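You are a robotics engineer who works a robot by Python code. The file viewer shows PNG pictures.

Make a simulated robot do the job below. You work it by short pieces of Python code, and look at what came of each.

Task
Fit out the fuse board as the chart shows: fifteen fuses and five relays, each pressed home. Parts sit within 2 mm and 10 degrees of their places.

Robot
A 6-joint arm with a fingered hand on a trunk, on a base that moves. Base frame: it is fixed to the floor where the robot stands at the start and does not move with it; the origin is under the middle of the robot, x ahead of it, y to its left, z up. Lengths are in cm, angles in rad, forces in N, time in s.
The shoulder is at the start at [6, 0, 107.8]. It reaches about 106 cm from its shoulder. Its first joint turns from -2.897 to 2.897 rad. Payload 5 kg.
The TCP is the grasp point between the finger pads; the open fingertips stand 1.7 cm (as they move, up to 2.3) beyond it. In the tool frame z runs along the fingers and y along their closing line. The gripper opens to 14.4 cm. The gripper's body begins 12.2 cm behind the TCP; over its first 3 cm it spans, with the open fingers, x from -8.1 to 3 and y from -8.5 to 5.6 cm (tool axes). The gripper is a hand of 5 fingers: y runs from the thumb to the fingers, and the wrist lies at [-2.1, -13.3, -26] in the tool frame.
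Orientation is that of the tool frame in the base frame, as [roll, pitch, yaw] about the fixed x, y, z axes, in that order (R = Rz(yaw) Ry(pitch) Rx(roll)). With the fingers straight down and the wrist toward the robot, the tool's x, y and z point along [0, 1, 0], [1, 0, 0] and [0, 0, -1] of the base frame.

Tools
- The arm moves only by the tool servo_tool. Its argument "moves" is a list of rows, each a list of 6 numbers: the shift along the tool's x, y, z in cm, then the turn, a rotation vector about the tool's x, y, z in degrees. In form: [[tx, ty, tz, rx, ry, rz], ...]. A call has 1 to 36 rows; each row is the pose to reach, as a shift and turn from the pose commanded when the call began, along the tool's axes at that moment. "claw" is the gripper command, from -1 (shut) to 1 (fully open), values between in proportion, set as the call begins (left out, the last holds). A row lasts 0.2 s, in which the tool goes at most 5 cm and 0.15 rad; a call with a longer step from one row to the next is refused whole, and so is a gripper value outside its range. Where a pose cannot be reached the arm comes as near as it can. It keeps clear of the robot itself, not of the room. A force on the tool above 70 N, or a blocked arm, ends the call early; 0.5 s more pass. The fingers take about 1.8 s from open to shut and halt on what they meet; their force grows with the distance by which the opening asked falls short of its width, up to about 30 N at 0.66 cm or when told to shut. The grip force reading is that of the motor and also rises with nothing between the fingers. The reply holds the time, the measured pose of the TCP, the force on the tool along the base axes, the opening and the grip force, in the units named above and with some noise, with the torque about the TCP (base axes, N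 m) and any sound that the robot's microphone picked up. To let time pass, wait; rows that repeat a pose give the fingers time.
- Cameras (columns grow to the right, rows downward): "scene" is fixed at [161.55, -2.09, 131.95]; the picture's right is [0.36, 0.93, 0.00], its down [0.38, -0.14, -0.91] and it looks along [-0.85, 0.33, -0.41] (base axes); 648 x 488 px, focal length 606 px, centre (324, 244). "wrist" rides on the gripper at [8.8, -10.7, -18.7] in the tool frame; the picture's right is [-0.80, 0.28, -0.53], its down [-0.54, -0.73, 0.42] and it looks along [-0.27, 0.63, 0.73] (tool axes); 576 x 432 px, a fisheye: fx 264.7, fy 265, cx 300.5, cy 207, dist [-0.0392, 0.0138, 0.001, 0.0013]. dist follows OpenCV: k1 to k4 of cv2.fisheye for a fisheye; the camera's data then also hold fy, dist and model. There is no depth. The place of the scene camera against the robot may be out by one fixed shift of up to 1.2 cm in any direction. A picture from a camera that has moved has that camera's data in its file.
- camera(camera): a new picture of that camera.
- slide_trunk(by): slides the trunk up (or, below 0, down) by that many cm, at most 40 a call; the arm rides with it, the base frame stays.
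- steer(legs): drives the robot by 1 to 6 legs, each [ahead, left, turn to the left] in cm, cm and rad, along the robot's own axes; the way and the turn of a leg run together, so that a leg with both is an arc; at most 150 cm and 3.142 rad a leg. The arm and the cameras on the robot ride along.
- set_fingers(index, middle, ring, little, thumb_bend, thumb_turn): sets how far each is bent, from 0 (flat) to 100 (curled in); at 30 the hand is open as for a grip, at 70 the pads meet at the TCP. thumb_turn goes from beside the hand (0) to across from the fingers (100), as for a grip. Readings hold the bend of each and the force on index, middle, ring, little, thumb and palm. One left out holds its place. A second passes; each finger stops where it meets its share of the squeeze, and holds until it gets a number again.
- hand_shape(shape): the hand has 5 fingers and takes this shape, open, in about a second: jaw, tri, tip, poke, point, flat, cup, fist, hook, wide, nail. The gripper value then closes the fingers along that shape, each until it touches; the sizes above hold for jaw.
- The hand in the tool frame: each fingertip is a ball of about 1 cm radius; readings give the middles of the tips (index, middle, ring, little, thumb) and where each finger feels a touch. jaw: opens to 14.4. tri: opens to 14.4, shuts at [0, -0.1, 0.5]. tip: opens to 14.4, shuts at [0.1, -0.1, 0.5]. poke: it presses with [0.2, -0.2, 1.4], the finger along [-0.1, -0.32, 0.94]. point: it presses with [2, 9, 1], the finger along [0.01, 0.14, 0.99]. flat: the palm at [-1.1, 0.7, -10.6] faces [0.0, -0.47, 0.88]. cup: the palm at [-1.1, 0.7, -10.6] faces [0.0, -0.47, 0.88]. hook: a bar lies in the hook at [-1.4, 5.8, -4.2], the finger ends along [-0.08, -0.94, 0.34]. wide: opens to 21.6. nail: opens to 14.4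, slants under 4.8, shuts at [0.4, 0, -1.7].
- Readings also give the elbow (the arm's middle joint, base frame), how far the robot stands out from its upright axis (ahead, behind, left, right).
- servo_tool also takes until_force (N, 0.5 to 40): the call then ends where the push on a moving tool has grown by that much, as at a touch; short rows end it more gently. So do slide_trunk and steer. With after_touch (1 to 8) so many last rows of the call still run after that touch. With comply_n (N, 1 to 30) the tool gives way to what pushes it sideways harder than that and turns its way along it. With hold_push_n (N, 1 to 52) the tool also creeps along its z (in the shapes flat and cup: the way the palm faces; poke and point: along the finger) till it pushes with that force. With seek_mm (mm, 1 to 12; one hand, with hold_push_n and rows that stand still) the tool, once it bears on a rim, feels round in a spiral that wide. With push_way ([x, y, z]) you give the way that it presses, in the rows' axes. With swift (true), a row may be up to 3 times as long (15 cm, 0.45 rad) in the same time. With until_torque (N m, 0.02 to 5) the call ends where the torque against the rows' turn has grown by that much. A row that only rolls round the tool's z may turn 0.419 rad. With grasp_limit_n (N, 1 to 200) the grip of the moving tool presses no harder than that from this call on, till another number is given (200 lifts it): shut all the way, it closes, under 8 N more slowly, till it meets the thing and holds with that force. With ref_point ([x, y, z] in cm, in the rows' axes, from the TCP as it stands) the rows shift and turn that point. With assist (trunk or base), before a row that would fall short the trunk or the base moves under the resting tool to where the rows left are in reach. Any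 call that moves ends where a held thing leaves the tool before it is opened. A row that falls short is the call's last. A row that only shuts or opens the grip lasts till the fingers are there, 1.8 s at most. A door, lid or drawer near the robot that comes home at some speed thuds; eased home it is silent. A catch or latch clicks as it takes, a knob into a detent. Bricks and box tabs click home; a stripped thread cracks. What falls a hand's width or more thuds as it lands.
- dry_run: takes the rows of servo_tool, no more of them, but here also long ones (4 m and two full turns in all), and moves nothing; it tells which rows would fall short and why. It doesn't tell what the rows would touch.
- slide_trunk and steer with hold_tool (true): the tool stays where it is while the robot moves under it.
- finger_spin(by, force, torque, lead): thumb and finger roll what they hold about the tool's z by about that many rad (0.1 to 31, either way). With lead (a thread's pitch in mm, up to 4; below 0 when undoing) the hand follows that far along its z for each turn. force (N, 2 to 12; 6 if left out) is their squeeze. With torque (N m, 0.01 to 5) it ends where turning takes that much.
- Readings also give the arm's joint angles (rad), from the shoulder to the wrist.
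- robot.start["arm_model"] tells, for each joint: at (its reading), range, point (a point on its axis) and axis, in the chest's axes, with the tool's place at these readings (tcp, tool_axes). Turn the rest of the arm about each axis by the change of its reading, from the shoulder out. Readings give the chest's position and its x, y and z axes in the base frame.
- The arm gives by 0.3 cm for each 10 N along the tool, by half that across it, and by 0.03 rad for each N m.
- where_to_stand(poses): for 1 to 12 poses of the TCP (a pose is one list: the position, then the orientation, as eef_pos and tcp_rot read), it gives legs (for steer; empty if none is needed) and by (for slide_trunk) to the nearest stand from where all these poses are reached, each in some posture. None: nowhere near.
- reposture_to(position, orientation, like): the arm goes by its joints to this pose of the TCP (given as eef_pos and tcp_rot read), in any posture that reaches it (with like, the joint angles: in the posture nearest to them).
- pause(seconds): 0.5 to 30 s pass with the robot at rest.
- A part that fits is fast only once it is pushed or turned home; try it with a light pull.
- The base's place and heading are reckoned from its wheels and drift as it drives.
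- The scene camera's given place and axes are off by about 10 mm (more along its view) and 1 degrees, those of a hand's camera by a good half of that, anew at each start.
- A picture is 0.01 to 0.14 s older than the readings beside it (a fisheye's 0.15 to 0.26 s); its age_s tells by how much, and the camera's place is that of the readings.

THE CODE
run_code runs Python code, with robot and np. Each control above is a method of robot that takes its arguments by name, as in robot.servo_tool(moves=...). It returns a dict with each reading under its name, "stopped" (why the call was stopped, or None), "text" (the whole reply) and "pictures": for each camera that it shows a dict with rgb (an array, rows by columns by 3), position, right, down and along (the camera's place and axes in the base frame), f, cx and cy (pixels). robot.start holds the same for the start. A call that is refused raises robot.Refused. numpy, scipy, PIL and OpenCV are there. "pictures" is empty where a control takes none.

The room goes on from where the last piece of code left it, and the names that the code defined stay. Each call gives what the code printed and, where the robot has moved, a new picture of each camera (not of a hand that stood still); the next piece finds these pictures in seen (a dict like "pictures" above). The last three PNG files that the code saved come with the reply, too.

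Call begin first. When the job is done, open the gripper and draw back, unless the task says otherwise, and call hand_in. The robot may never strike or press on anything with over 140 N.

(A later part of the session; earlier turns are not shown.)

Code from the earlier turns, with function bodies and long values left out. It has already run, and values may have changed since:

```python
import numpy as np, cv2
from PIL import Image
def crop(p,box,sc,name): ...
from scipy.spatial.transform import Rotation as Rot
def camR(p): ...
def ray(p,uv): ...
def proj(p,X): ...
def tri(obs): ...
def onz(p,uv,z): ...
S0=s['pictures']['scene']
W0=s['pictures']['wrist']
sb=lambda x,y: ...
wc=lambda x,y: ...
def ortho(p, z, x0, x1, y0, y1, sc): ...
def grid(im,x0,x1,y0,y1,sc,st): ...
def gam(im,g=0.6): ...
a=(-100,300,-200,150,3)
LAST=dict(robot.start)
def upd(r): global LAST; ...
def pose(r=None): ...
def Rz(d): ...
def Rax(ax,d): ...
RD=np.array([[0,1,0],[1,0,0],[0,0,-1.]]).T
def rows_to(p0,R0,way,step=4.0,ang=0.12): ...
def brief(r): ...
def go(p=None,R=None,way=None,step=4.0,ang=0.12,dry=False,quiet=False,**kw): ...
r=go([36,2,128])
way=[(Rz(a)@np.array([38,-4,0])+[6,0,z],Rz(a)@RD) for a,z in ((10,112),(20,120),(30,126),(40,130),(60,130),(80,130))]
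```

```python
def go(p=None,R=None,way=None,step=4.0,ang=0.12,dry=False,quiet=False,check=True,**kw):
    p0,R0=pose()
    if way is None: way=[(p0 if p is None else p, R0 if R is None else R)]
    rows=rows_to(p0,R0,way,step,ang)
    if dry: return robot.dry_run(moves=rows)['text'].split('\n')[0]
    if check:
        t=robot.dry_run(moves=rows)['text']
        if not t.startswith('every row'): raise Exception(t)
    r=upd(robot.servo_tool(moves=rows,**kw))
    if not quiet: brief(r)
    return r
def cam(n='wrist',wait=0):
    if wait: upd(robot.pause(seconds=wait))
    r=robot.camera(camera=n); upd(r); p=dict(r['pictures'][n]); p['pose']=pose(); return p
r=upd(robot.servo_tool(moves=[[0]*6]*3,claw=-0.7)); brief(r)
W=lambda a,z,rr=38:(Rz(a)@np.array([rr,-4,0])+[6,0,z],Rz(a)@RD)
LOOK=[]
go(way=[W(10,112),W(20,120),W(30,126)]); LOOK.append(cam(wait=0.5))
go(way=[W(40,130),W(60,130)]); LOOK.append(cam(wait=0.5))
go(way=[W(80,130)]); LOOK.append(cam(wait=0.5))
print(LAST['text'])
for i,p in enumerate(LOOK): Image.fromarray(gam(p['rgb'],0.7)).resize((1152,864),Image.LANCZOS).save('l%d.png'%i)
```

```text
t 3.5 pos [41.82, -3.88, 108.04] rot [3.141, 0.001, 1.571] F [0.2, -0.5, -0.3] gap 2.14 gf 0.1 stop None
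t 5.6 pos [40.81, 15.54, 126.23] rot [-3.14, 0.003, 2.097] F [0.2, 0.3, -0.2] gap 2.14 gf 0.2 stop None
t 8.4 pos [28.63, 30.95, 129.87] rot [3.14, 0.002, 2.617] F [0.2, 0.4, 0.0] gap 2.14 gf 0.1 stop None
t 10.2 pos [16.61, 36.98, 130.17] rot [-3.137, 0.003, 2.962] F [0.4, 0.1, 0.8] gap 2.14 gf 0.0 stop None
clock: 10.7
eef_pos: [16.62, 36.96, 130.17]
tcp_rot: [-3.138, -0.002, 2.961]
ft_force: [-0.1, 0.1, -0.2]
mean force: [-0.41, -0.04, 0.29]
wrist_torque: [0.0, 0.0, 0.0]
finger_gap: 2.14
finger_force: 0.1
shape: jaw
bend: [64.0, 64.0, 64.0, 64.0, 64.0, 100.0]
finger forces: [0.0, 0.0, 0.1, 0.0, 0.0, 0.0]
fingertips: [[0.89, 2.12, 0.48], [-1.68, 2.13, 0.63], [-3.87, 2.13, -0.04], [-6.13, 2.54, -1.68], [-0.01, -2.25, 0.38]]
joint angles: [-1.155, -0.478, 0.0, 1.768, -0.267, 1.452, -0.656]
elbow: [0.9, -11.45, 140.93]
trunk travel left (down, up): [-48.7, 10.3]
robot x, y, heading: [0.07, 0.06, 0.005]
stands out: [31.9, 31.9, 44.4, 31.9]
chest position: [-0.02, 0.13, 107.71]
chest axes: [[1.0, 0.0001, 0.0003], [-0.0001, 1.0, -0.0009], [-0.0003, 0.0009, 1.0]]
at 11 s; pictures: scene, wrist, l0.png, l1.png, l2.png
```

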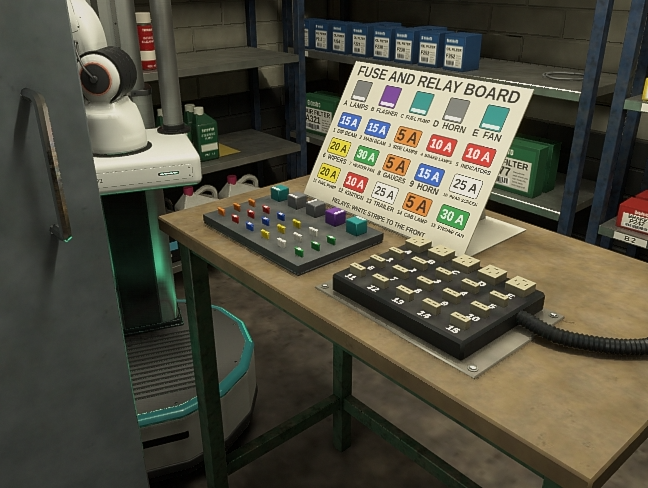

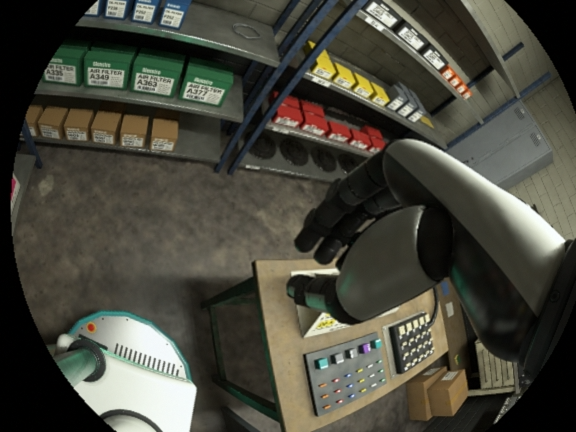

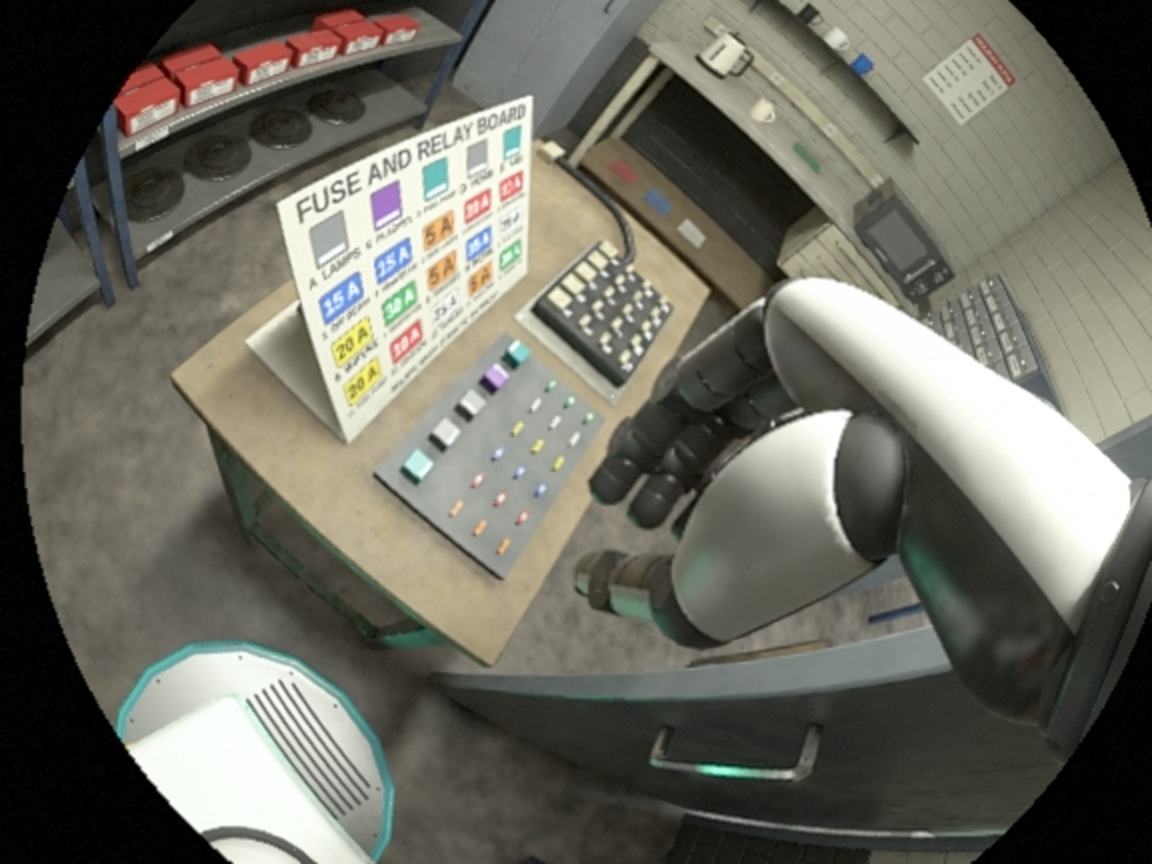

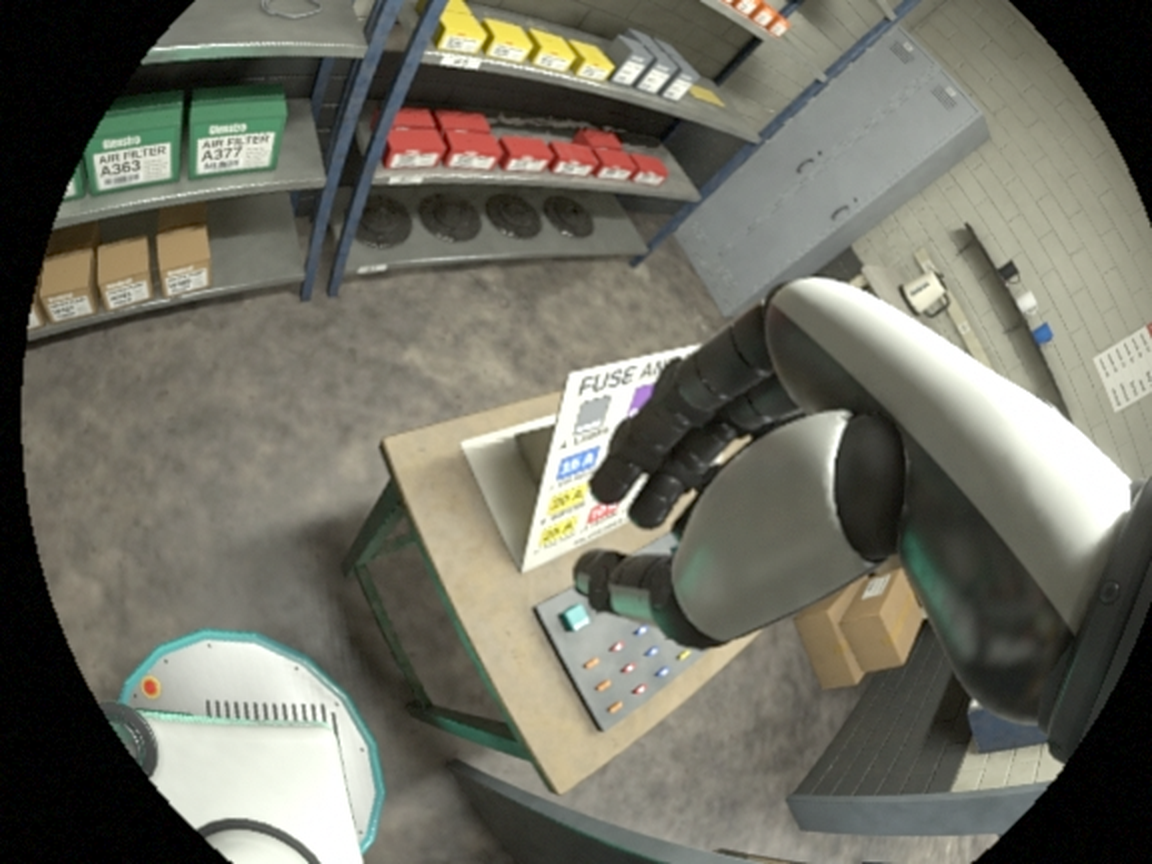

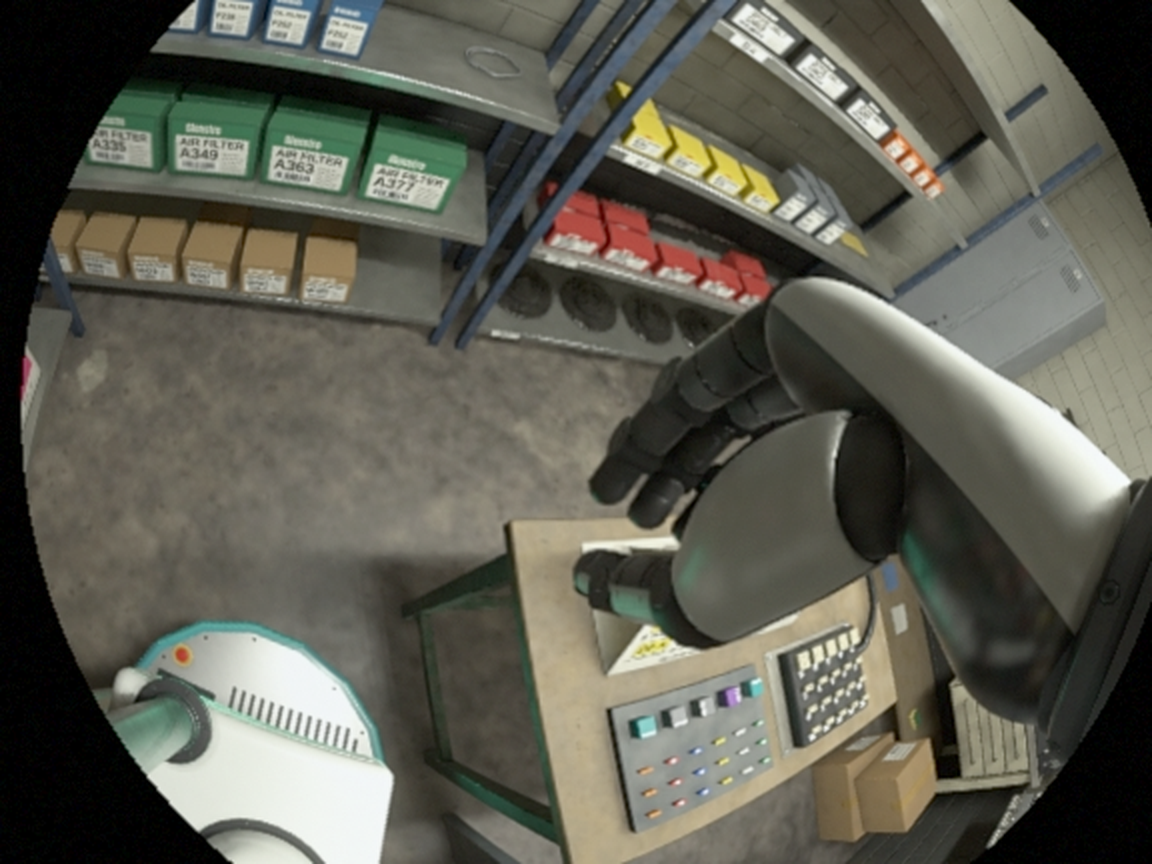

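```python
l2=lambda x,y:(x/2-0.25,y/2-0.25)
cFL=tri([(W0,(191,250)),(LOOK[0],l2(489,666)),(LOOK[1],l2(560,793))]);print(cFL)
cBL=tri([(LOOK[0],l2(172,375)),(LOOK[1],l2(384,440)),(LOOK[2],l2(510,521))]);print(cBL)
cFR=tri([(W0,(251.5,23.5)),(LOOK[0],l2(710,290)),(LOOK[2],l2(896,703))]);print(cFR)
d=cBL[0]-cFL[0];print(np.degrees(np.arctan2(d[1],d[0])),np.linalg.norm(d))
d=cFR[0]-cFL[0];print(np.degrees(np.arctan2(d[1],d[0])),np.linalg.norm(d))
TA=20.0; TO=np.array([cFL[0][0],cFL[0][1],0])
def inT(p):
    q=dict(p); M=Rz(-TA); q['position']=M@(np.array(p['position'])-TO)
    for k in('right','down','along'): q[k]=M@np.array(p[k])
    return q
a=(-150,280,-130,200,2.6)
for i,p in enumerate(LOOK):
    im=grid(gam(ortho(inT(p),0,*a)),*a,50); 
    Image.fromarray(im).save('l%d.png'%i)
print(Rz(-TA)@(-TO))
```

```text
(array([46.4  ,  5.016, 83.806]), [0.23, 0.4, 0.55])
(array([27.69 , 54.129, 84.534]), [0.28, 0.23, 0.17])
(array([128.98 ,  36.783,  86.115]), [0.15, 0.23, 0.19])
110.85425606760111 52.56109203773467
21.040725483934114 88.51005766307104
[-45.317  11.156   0.   ]
at 11 s; pictures: l0.png, l1.png, l2.png
```

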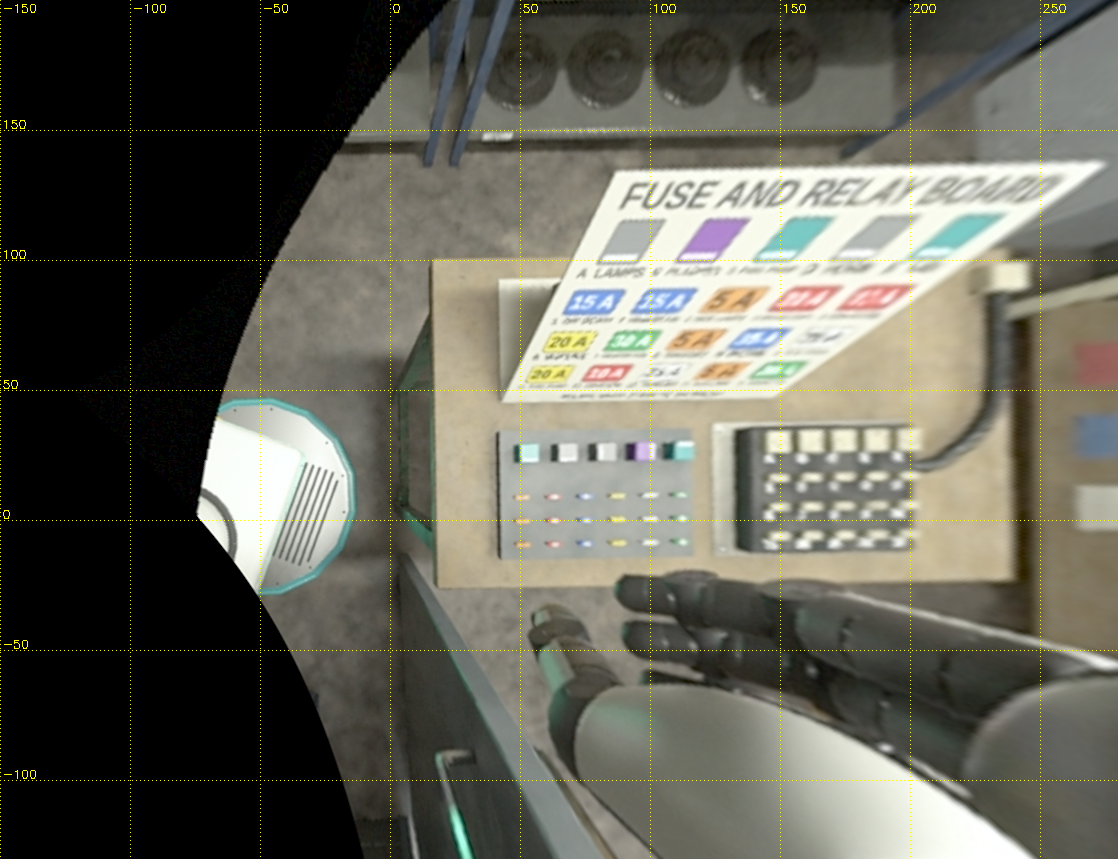

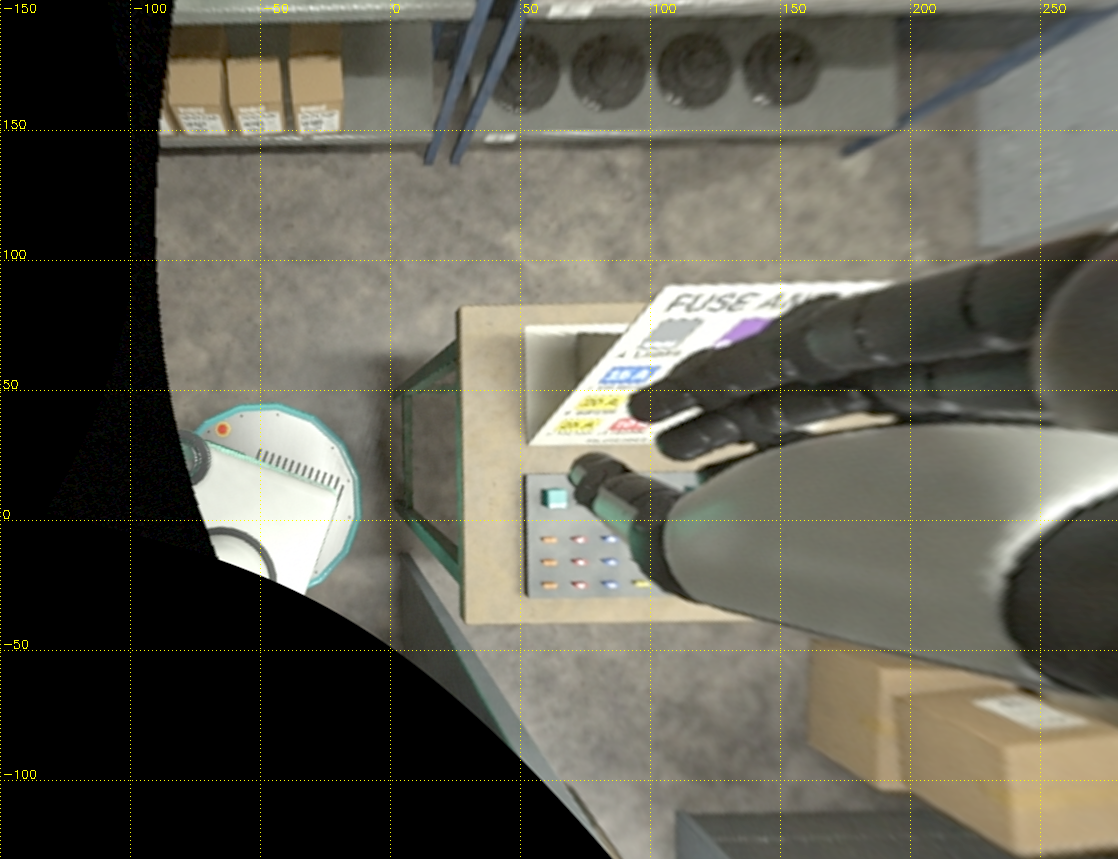

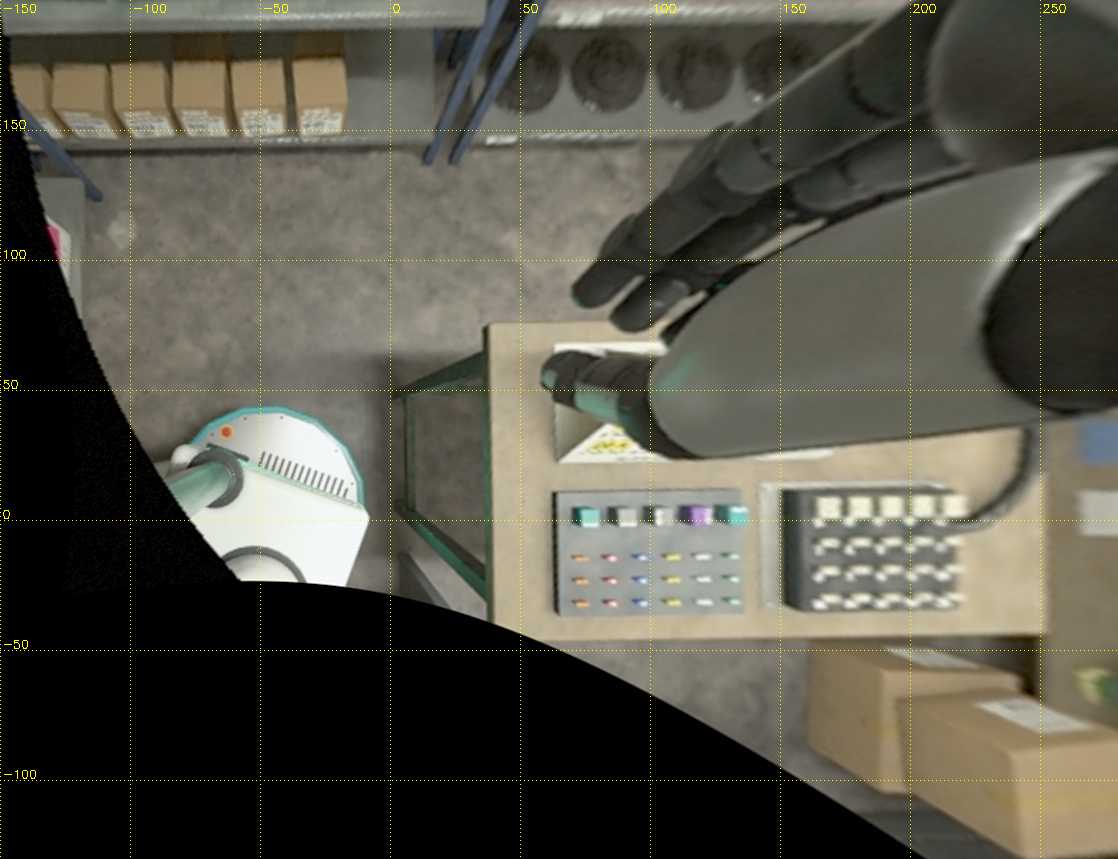

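```python
TA=20.9
def toT(p): return Rz(-TA)@(np.array(p,float)-TO)
def frT(p): return Rz(TA)@np.array(p,float)+TO
def baseT():
    x,y,h=LAST['robot x, y, heading']; q=toT([x,y,0]); return q[0],q[1],np.degrees(h)-TA
def drive(u,v,turn=0):
    x,y,h=LAST['robot x, y, heading']; t=frT([u,v,0]); d=Rz(-np.degrees(h))@(t-[x,y,0])
    legs=[]
    n=int(np.ceil(np.linalg.norm(d)/140))
    if np.linalg.norm(d)>0.3: legs+=[[float(d[0]/n),float(d[1]/n),0.0]]*n
    if turn: legs.append([0,0,float(np.radians(turn))])
    r=upd(robot.steer(legs=legs)); print('base',np.round(baseT(),1),'stop',r['stopped'],r['stands out']); return r
go(way=[W(60,130),W(40,130),W(21,130)])
print(baseT())
drive(-50,55)
p=cam(wait=0.5)
a=(-150,280,-130,200,2.6)
Image.fromarray(grid(gam(ortho(inT(p),0,*a)),*a,50)).save('l0.png')
```

```text
t 13.5 pos [42.8, 9.67, 129.73] rot [3.138, -0.009, 1.945] F [-0.6, -0.4, 0.9] gap 2.14 gf 0.0 stop None
(np.float64(-45.04947117884914), np.float64(11.897508215113774), np.float64(-20.613521102434586))
base [-49.9  55.7 -20.6] stop None [51.3, 31.9, 31.9, 31.9]
at 17 s; pictures: scene, wrist, l0.png
```

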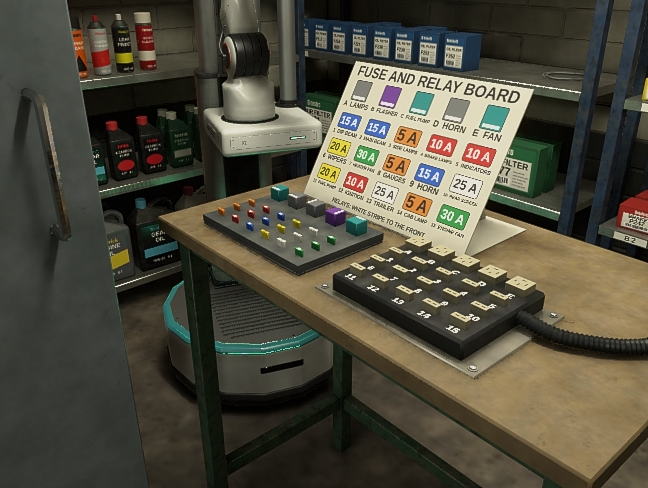

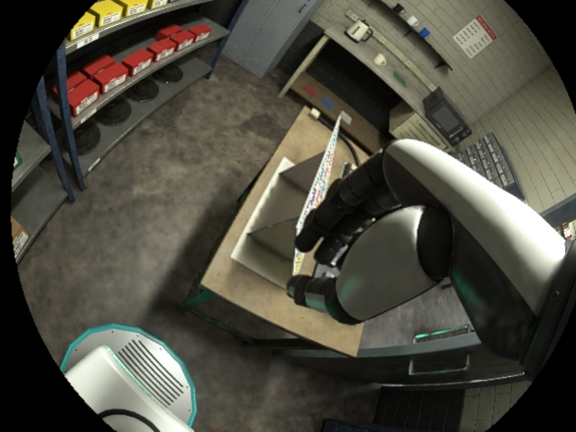

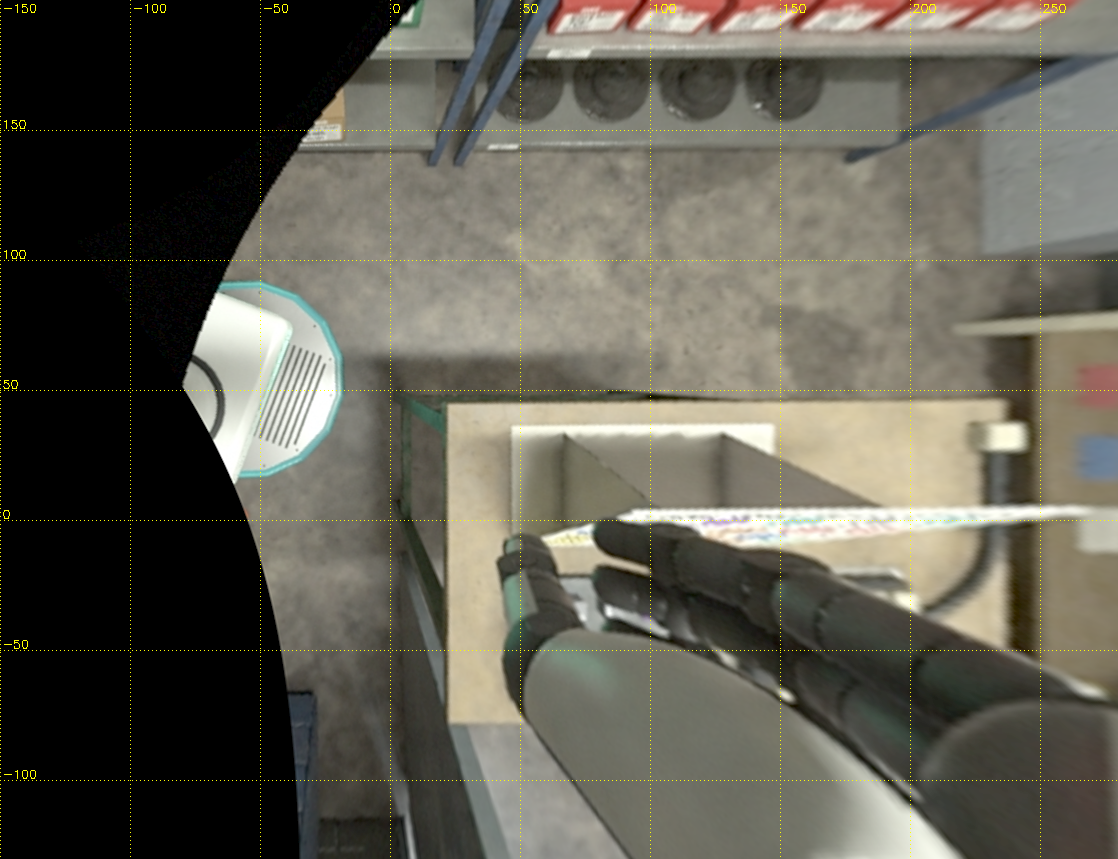

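```python
drive(-50,93.5)
drive(30,93.5)
p=cam(wait=0.5)
Image.fromarray(grid(gam(ortho(inT(p),0,*a)),*a,50)).save('l0.png')
```

```text
base [-49.9  94.1 -21. ] stop None [51.3, 31.9, 31.9, 31.9]
base [ 31.   93.6 -20.8] stop None [51.3, 31.9, 31.9, 31.9]
at 24 s; pictures: scene, wrist, l0.png
```

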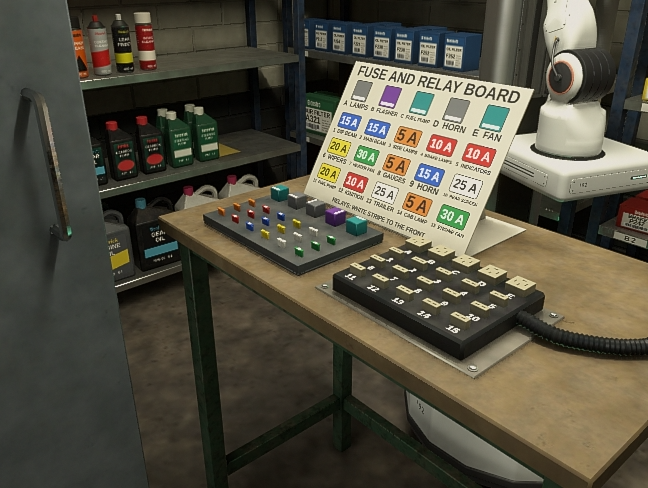

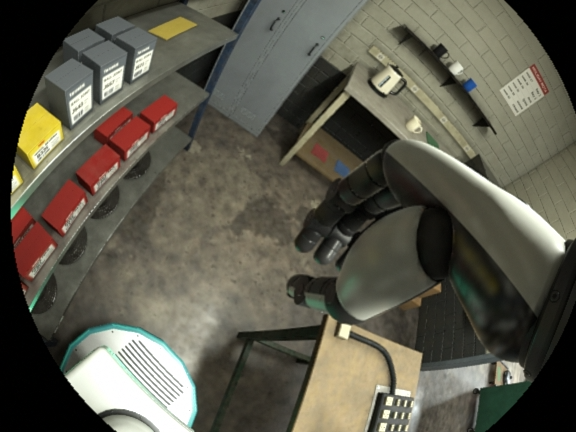

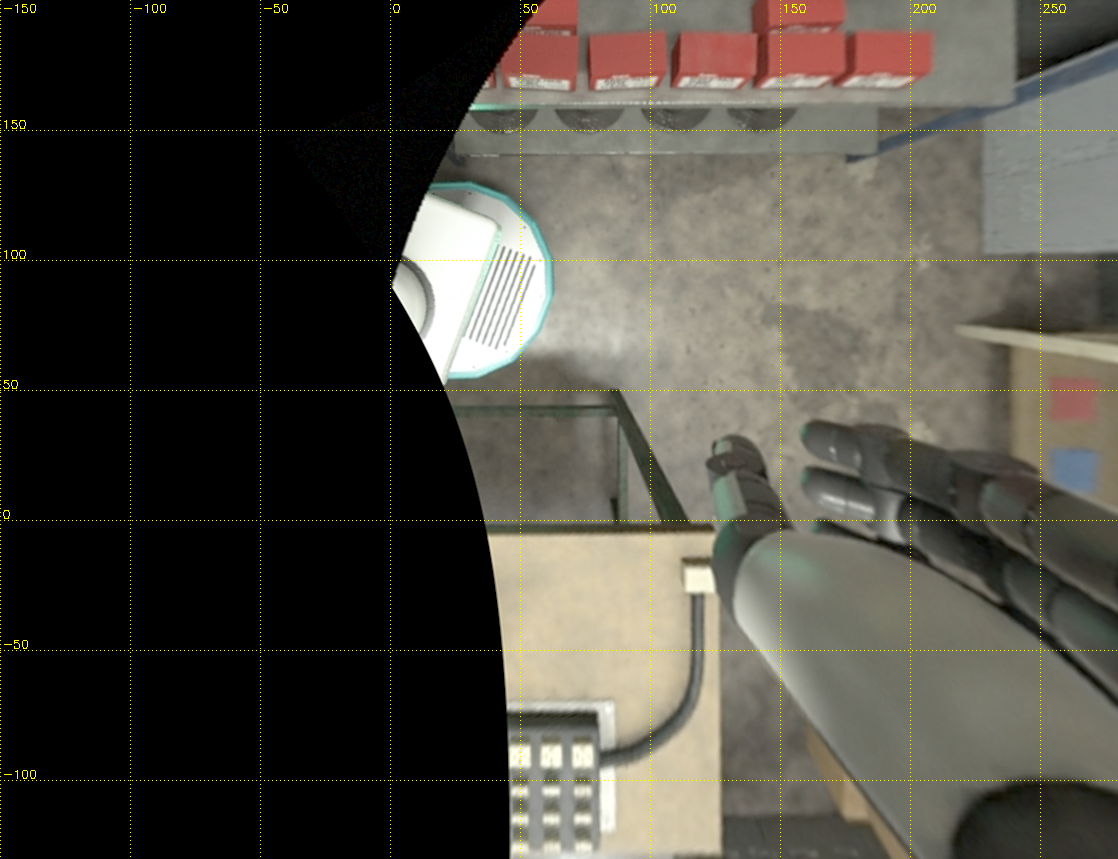

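```python
drive(138,93.5)
drive(140,70,turn=-80)
p=cam(wait=0.5)
Image.fromarray(grid(gam(ortho(inT(p),0,*a)),*a,50)).save('l0.png')
Image.fromarray(grid(gam(ortho(inT(p),85,*a)),*a,50)).save('l1.png')
```

```text
base [139.8  93.9 -20.3] stop None [51.2, 31.9, 31.9, 31.9]
base [ 139.8   69.5 -100.8] stop None [51.3, 31.9, 31.9, 31.9]
at 35 s; pictures: scene, wrist, l0.png, l1.png
```

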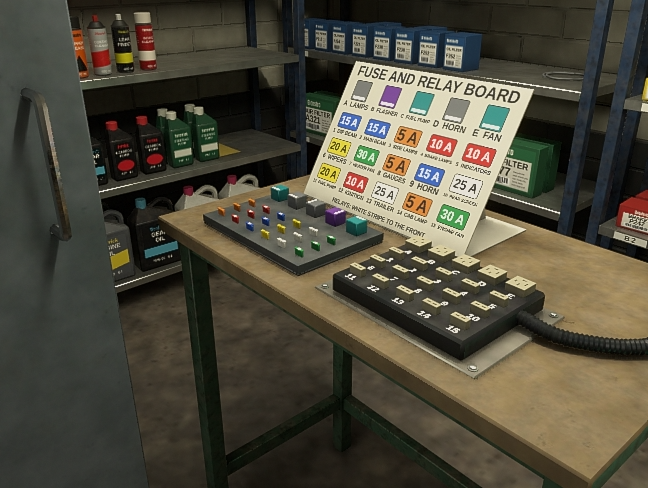

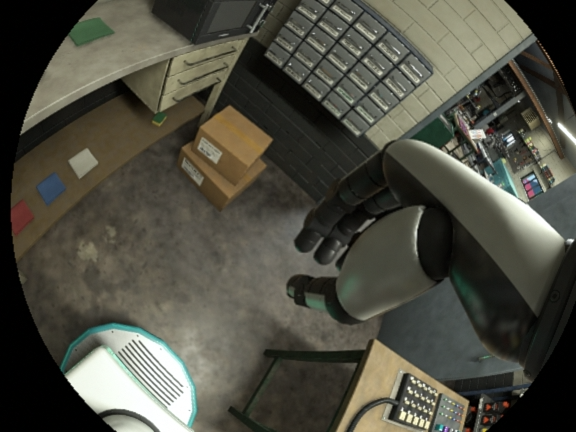

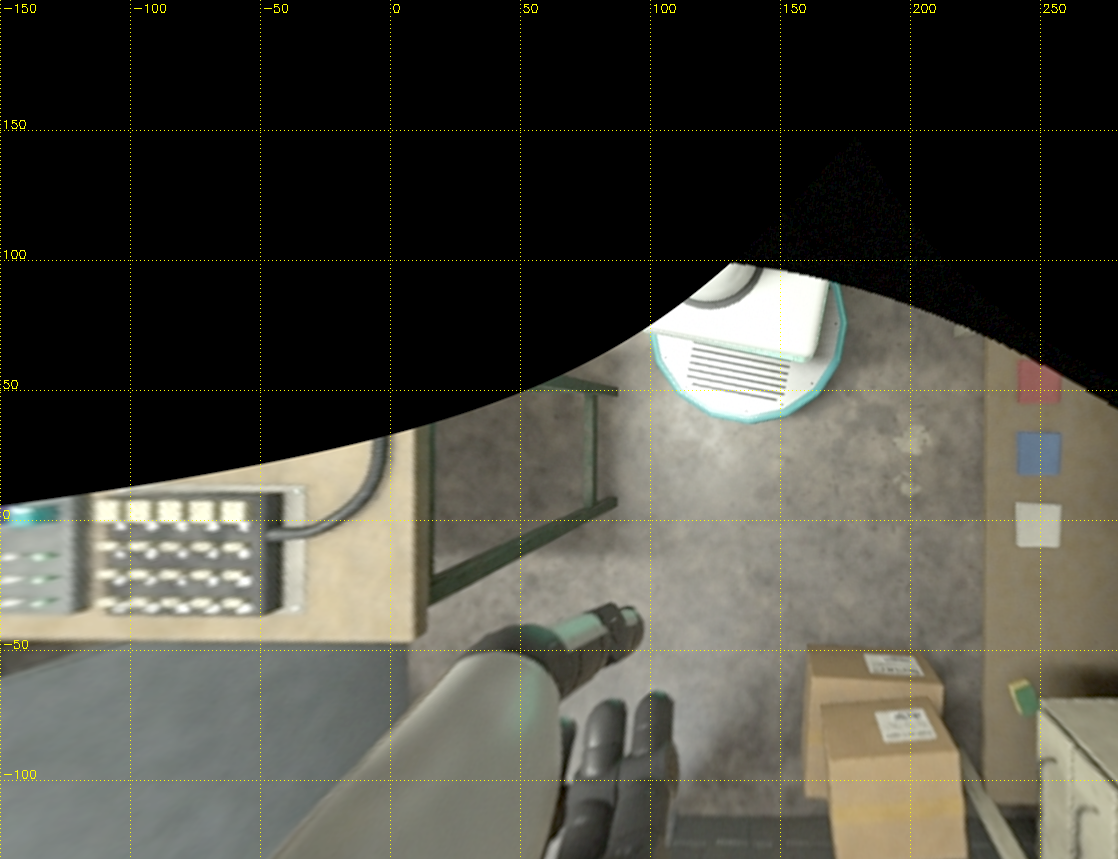

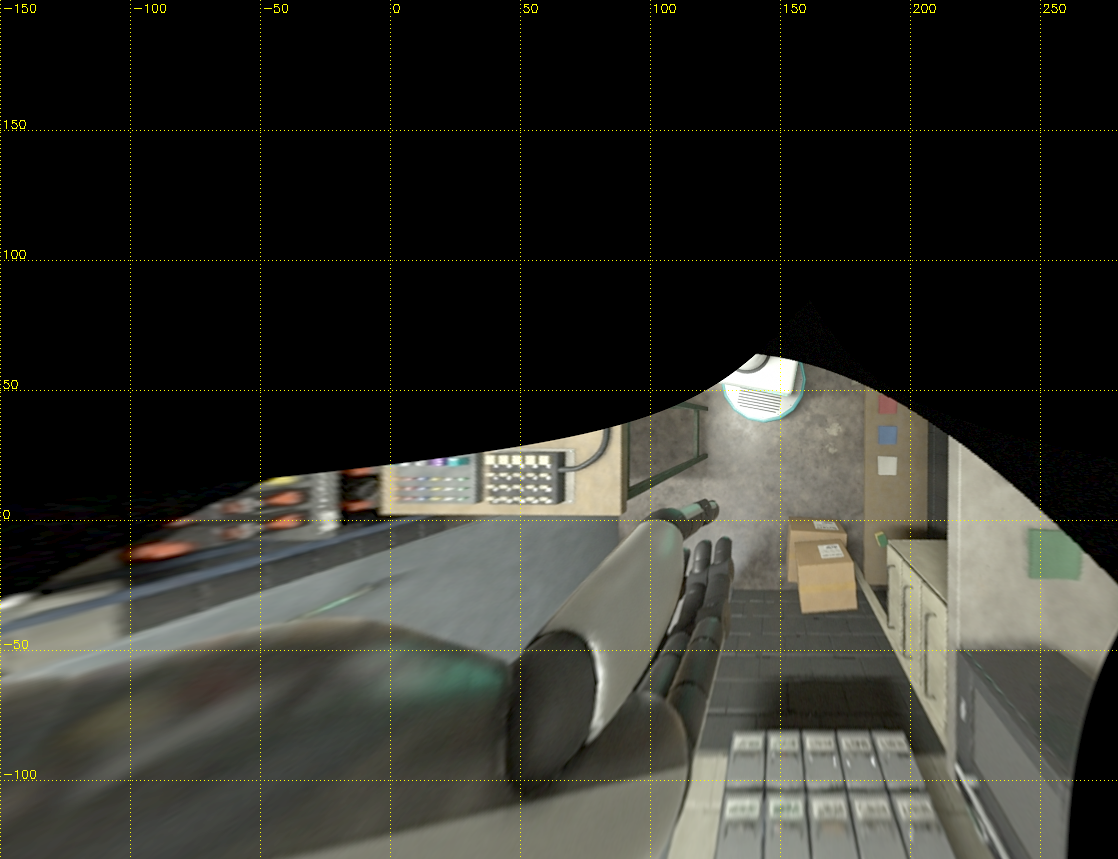

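```python
drive(133,-5,turn=-90)
p=cam(wait=0.5)
a=(-50,220,-150,100,4)
Image.fromarray(grid(gam(ortho(inT(p),0,*a)),*a,25)).save('l0.png')
Image.fromarray(grid(gam(ortho(inT(p),85,*a)),*a,25)).save('l1.png')
```

```text
base [ 131.8   -5.8 -192.5] stop None [51.3, 31.9, 31.9, 31.9]
at 44 s; pictures: scene, wrist, l0.png, l1.png
```

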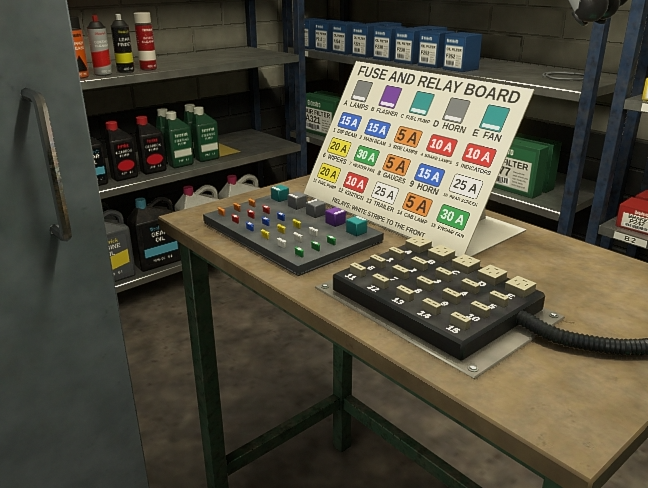

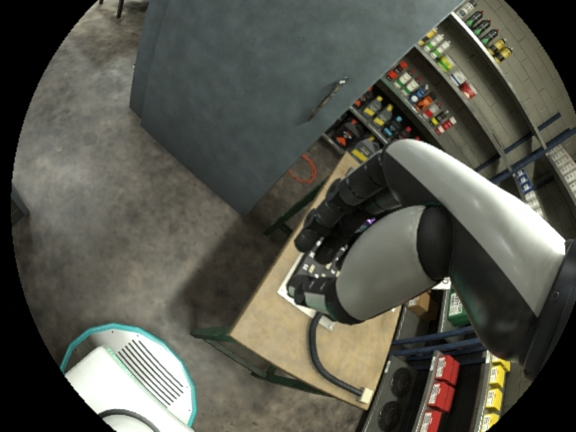

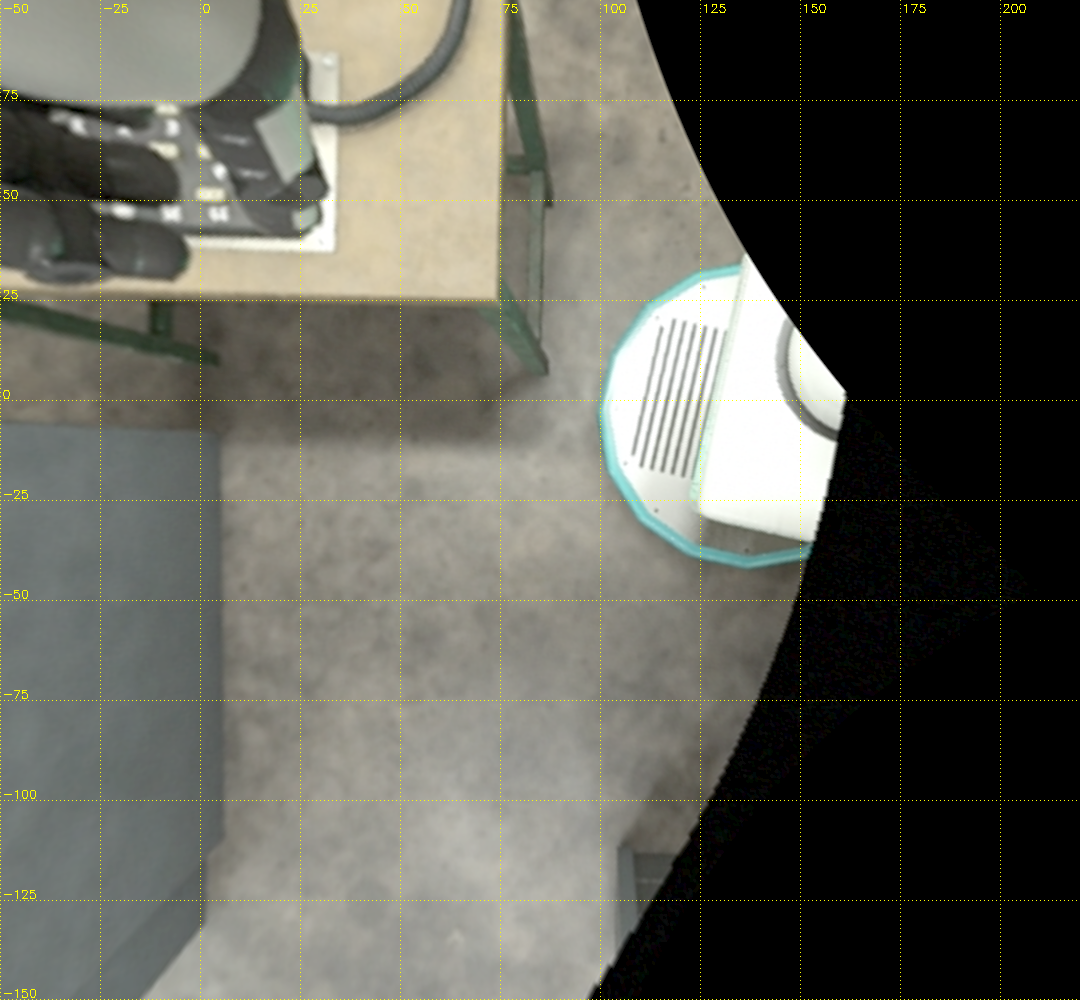

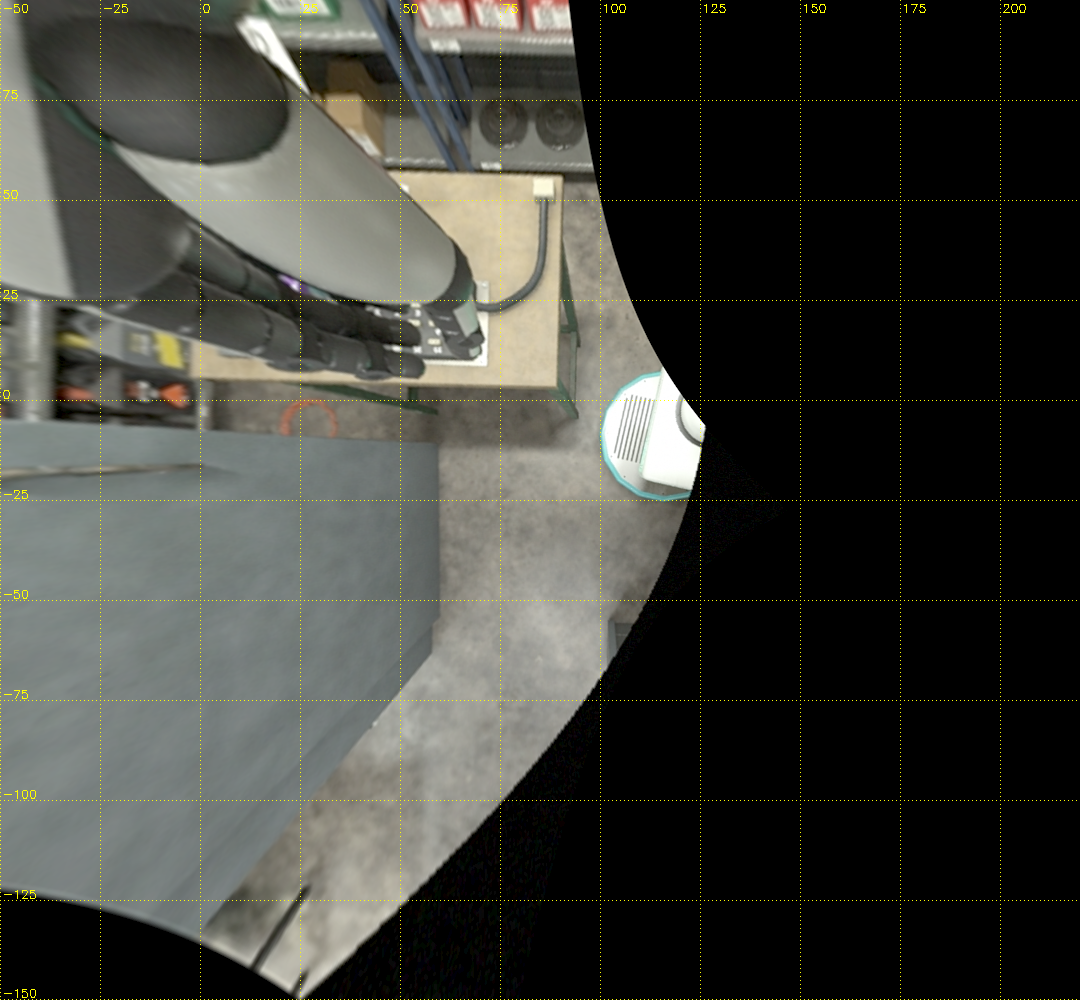

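```python
drive(123,-22)
drive(100,-46,turn=-77)
drive(70,-46)
go(way=[W(10,128,42),W(0,125,46)])
p=cam(wait=0.5)
Image.fromarray(grid(gam(ortho(inT(p),0,*a)),*a,25)).save('l0.png')
Image.fromarray(grid(gam(ortho(inT(p),85,*a)),*a,25)).save('l1.png')
```

```text
base [ 123.2  -22.  -192.6] stop None [51.3, 31.9, 31.9, 31.9]
base [100.2 -46.5  90.3] stop None [51.3, 31.9, 31.9, 31.9]
base [ 69.8 -45.6  90.1] stop None [51.3, 31.9, 31.9, 31.9]
Traceback (most recent call last):
  File "code12", line 5, in <module>
    go(way=[W(10,128,42),W(0,125,46)])
    ~~^^^^^^^^^^^^^^^^^^^^^^^^^^^^^^^^
  File "code6", line 9, in go
    if not t.startswith('every row'): raise Exception(t)
                                      ^^^^^^^^^^^^^^^^^^
Exception: would fall short: row 11, 12, 13, 14, 15, 16, 17, 18, 19, 20, 21 (row 11: joint 5 at its end (1 is at the shoulder); short by 2.7 cm and 0.105 rad; no clear posture reaches the last pose from here; with assist the robot looks for a place from which the rows are in reach)
fingertips at the last pose, as now bent (base frame): [[54.1, -3.1, 124.6], [54.1, -5.6, 124.5], [54.1, -7.9, 125.1], [54.5, -10.1, 126.8], [49.8, -4.0, 124.8]]
at 53 s; pictures: scene, wrist
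```

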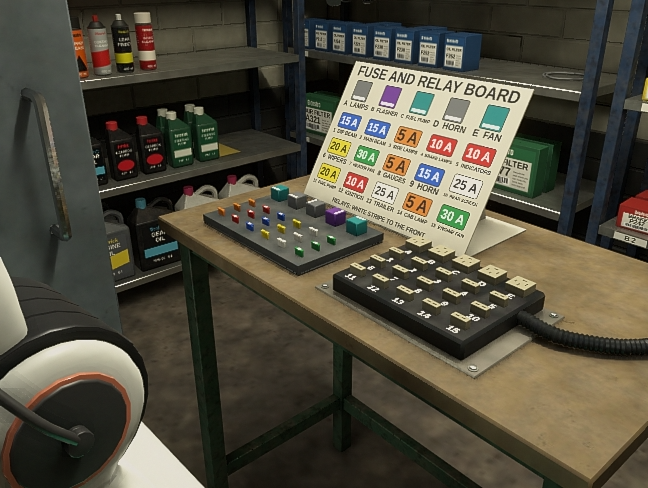

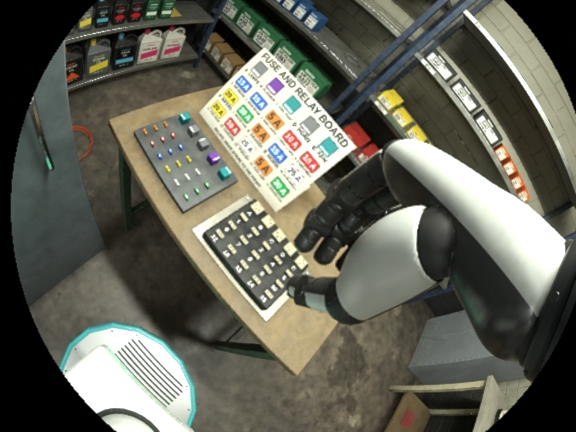

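```python
AM=robot.start['arm_model']
def fk_chest(q):
    T=np.eye(4); pts=[]
    for i in range(7):
        pt=np.array(AM['point'][i]); pts.append(T[:3,:3]@pt+T[:3,3])
        ax=np.array(AM['axis'][i])
        if np.linalg.norm(ax)<0.5: continue
        R=Rot.from_rotvec(ax/np.linalg.norm(ax)*(q[i]-AM['at'][i])).as_matrix()
        Ti=np.eye(4);Ti[:3,:3]=R;Ti[:3,3]=pt-R@pt; T=T@Ti
    return T[:3,:3]@np.array(AM['tcp'])+T[:3,3], T[:3,:3]@np.array(AM['tool_axes']).T, np.array(pts)
def fk(r=None):
    r=r or LAST; p,R,pts=fk_chest(r['joint angles']); C=np.array(r['chest axes']).T; c=np.array(r['chest position'])
    return C@p+c,C@R
print(fk()[0],pose()[0], np.degrees(Rot.from_matrix(fk()[1].T@pose()[1]).as_rotvec()))
ims=[]
for sh in ['tip','nail','tri']:
    r=upd(robot.hand_shape(shape=sh)); print(sh,r['finger_gap'],r['bend'],r['fingertips'])
    for c in (-0.5,-0.75,-0.93):
        r=upd(robot.servo_tool(moves=[[0]*6]*3,claw=c)); print('  ',c,r['finger_gap'],r['bend'],r['fingertips'])
        p=cam(wait=0.5); ims.append(cv2.resize(gam(p['rgb'][170:370,220:420],0.7),None,fx=2,fy=2,interpolation=cv2.INTER_CUBIC))
Image.fromarray(np.vstack([np.hstack(ims[i*3:i*3+3]) for i in range(3)])).save('a.png')
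```

```text
[103.326  23.833 129.716] [103.26  23.72 129.65] [ 0.047 -0.135 -0.012]
tip 13.52 [31.0, 92.0, 93.0, 94.0, 33.0, 97.0] [[0.03, 7.95, 0.52], [-1.26, -0.48, -6.51], [-3.54, -1.23, -7.34], [-5.06, -1.22, -8.29], [-0.05, -8.05, 0.3]]
   -0.5 3.55 [59.0, 93.0, 95.0, 96.0, 60.0, 100.0] [[-0.02, 2.81, 0.55], [-1.28, -0.48, -6.69], [-3.46, -1.09, -7.9], [-5.12, -1.13, -8.79], [0.01, -3.01, 0.41]]
   -0.75 1.78 [65.0, 93.0, 95.0, 96.0, 66.0, 100.0] [[0.1, 1.82, 0.49], [-1.1, -0.46, -6.68], [-3.46, -1.09, -7.9], [-5.2, -1.26, -8.73], [0.0, -1.97, 0.52]]
   -0.93 0.64 [68.0, 93.0, 95.0, 96.0, 68.0, 100.0] [[0.22, 1.26, 0.51], [-1.1, -0.46, -6.68], [-3.46, -1.09, -7.9], [-5.13, -1.08, -8.75], [0.02, -1.47, 0.4]]
nail 13.12 [31.0, 93.0, 95.0, 96.0, 32.0, 97.0] [[-0.01, 8.1, 0.43], [-1.1, -0.46, -6.68], [-3.46, -1.09, -7.9], [-5.13, -1.08, -8.75], [-0.04, -8.27, 0.31]]
   -0.5 3.71 [70.0, 93.0, 95.0, 96.0, 48.0, 100.0] [[0.27, 2.89, -1.55], [-1.1, -0.46, -6.68], [-3.46, -1.09, -7.9], [-5.13, -1.08, -8.75], [0.18, -3.06, -1.68]]
   -0.75 1.85 [73.0, 93.0, 95.0, 96.0, 50.0, 100.0] [[0.44, 1.9, -1.54], [-1.22, -0.57, -6.7], [-3.49, -1.0, -7.78], [-5.04, -1.18, -8.77], [0.27, -2.09, -1.82]]
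   -0.93 0.45 [74.0, 93.0, 95.0, 96.0, 54.0, 100.0] [[0.56, 1.21, -1.63], [-1.22, -0.57, -6.7], [-3.5, -0.99, -7.95], [-5.19, -1.2, -8.83], [0.34, -1.35, -1.77]]
tri 13.5 [31.0, 33.0, 95.0, 96.0, 33.0, 98.0] [[1.12, 8.1, 0.49], [-1.25, 7.67, 0.61], [-3.48, -1.04, -7.82], [-5.19, -1.2, -8.83], [0.05, -8.1, 0.29]]
   -0.5 3.35 [59.0, 60.0, 95.0, 96.0, 61.0, 100.0] [[1.31, 2.8, 0.6], [-1.18, 2.8, 0.6], [-3.48, -1.04, -7.82], [-5.19, -1.2, -8.83], [0.07, -3.0, 0.49]]
   -0.75 1.67 [65.0, 65.0, 95.0, 96.0, 66.0, 100.0] [[1.2, 1.87, 0.7], [-1.31, 1.84, 0.49], [-3.53, -1.07, -7.91], [-5.23, -1.23, -8.81], [0.02, -2.0, 0.45]]
   -0.93 0.46 [68.0, 68.0, 95.0, 96.0, 69.0, 100.0] [[1.22, 1.3, 0.61], [-1.19, 1.23, 0.49], [-3.52, -1.0, -7.82], [-5.22, -1.23, -8.68], [-0.02, -1.38, 0.44]]
at 76 s; pictures: scene, wrist, a.png
```

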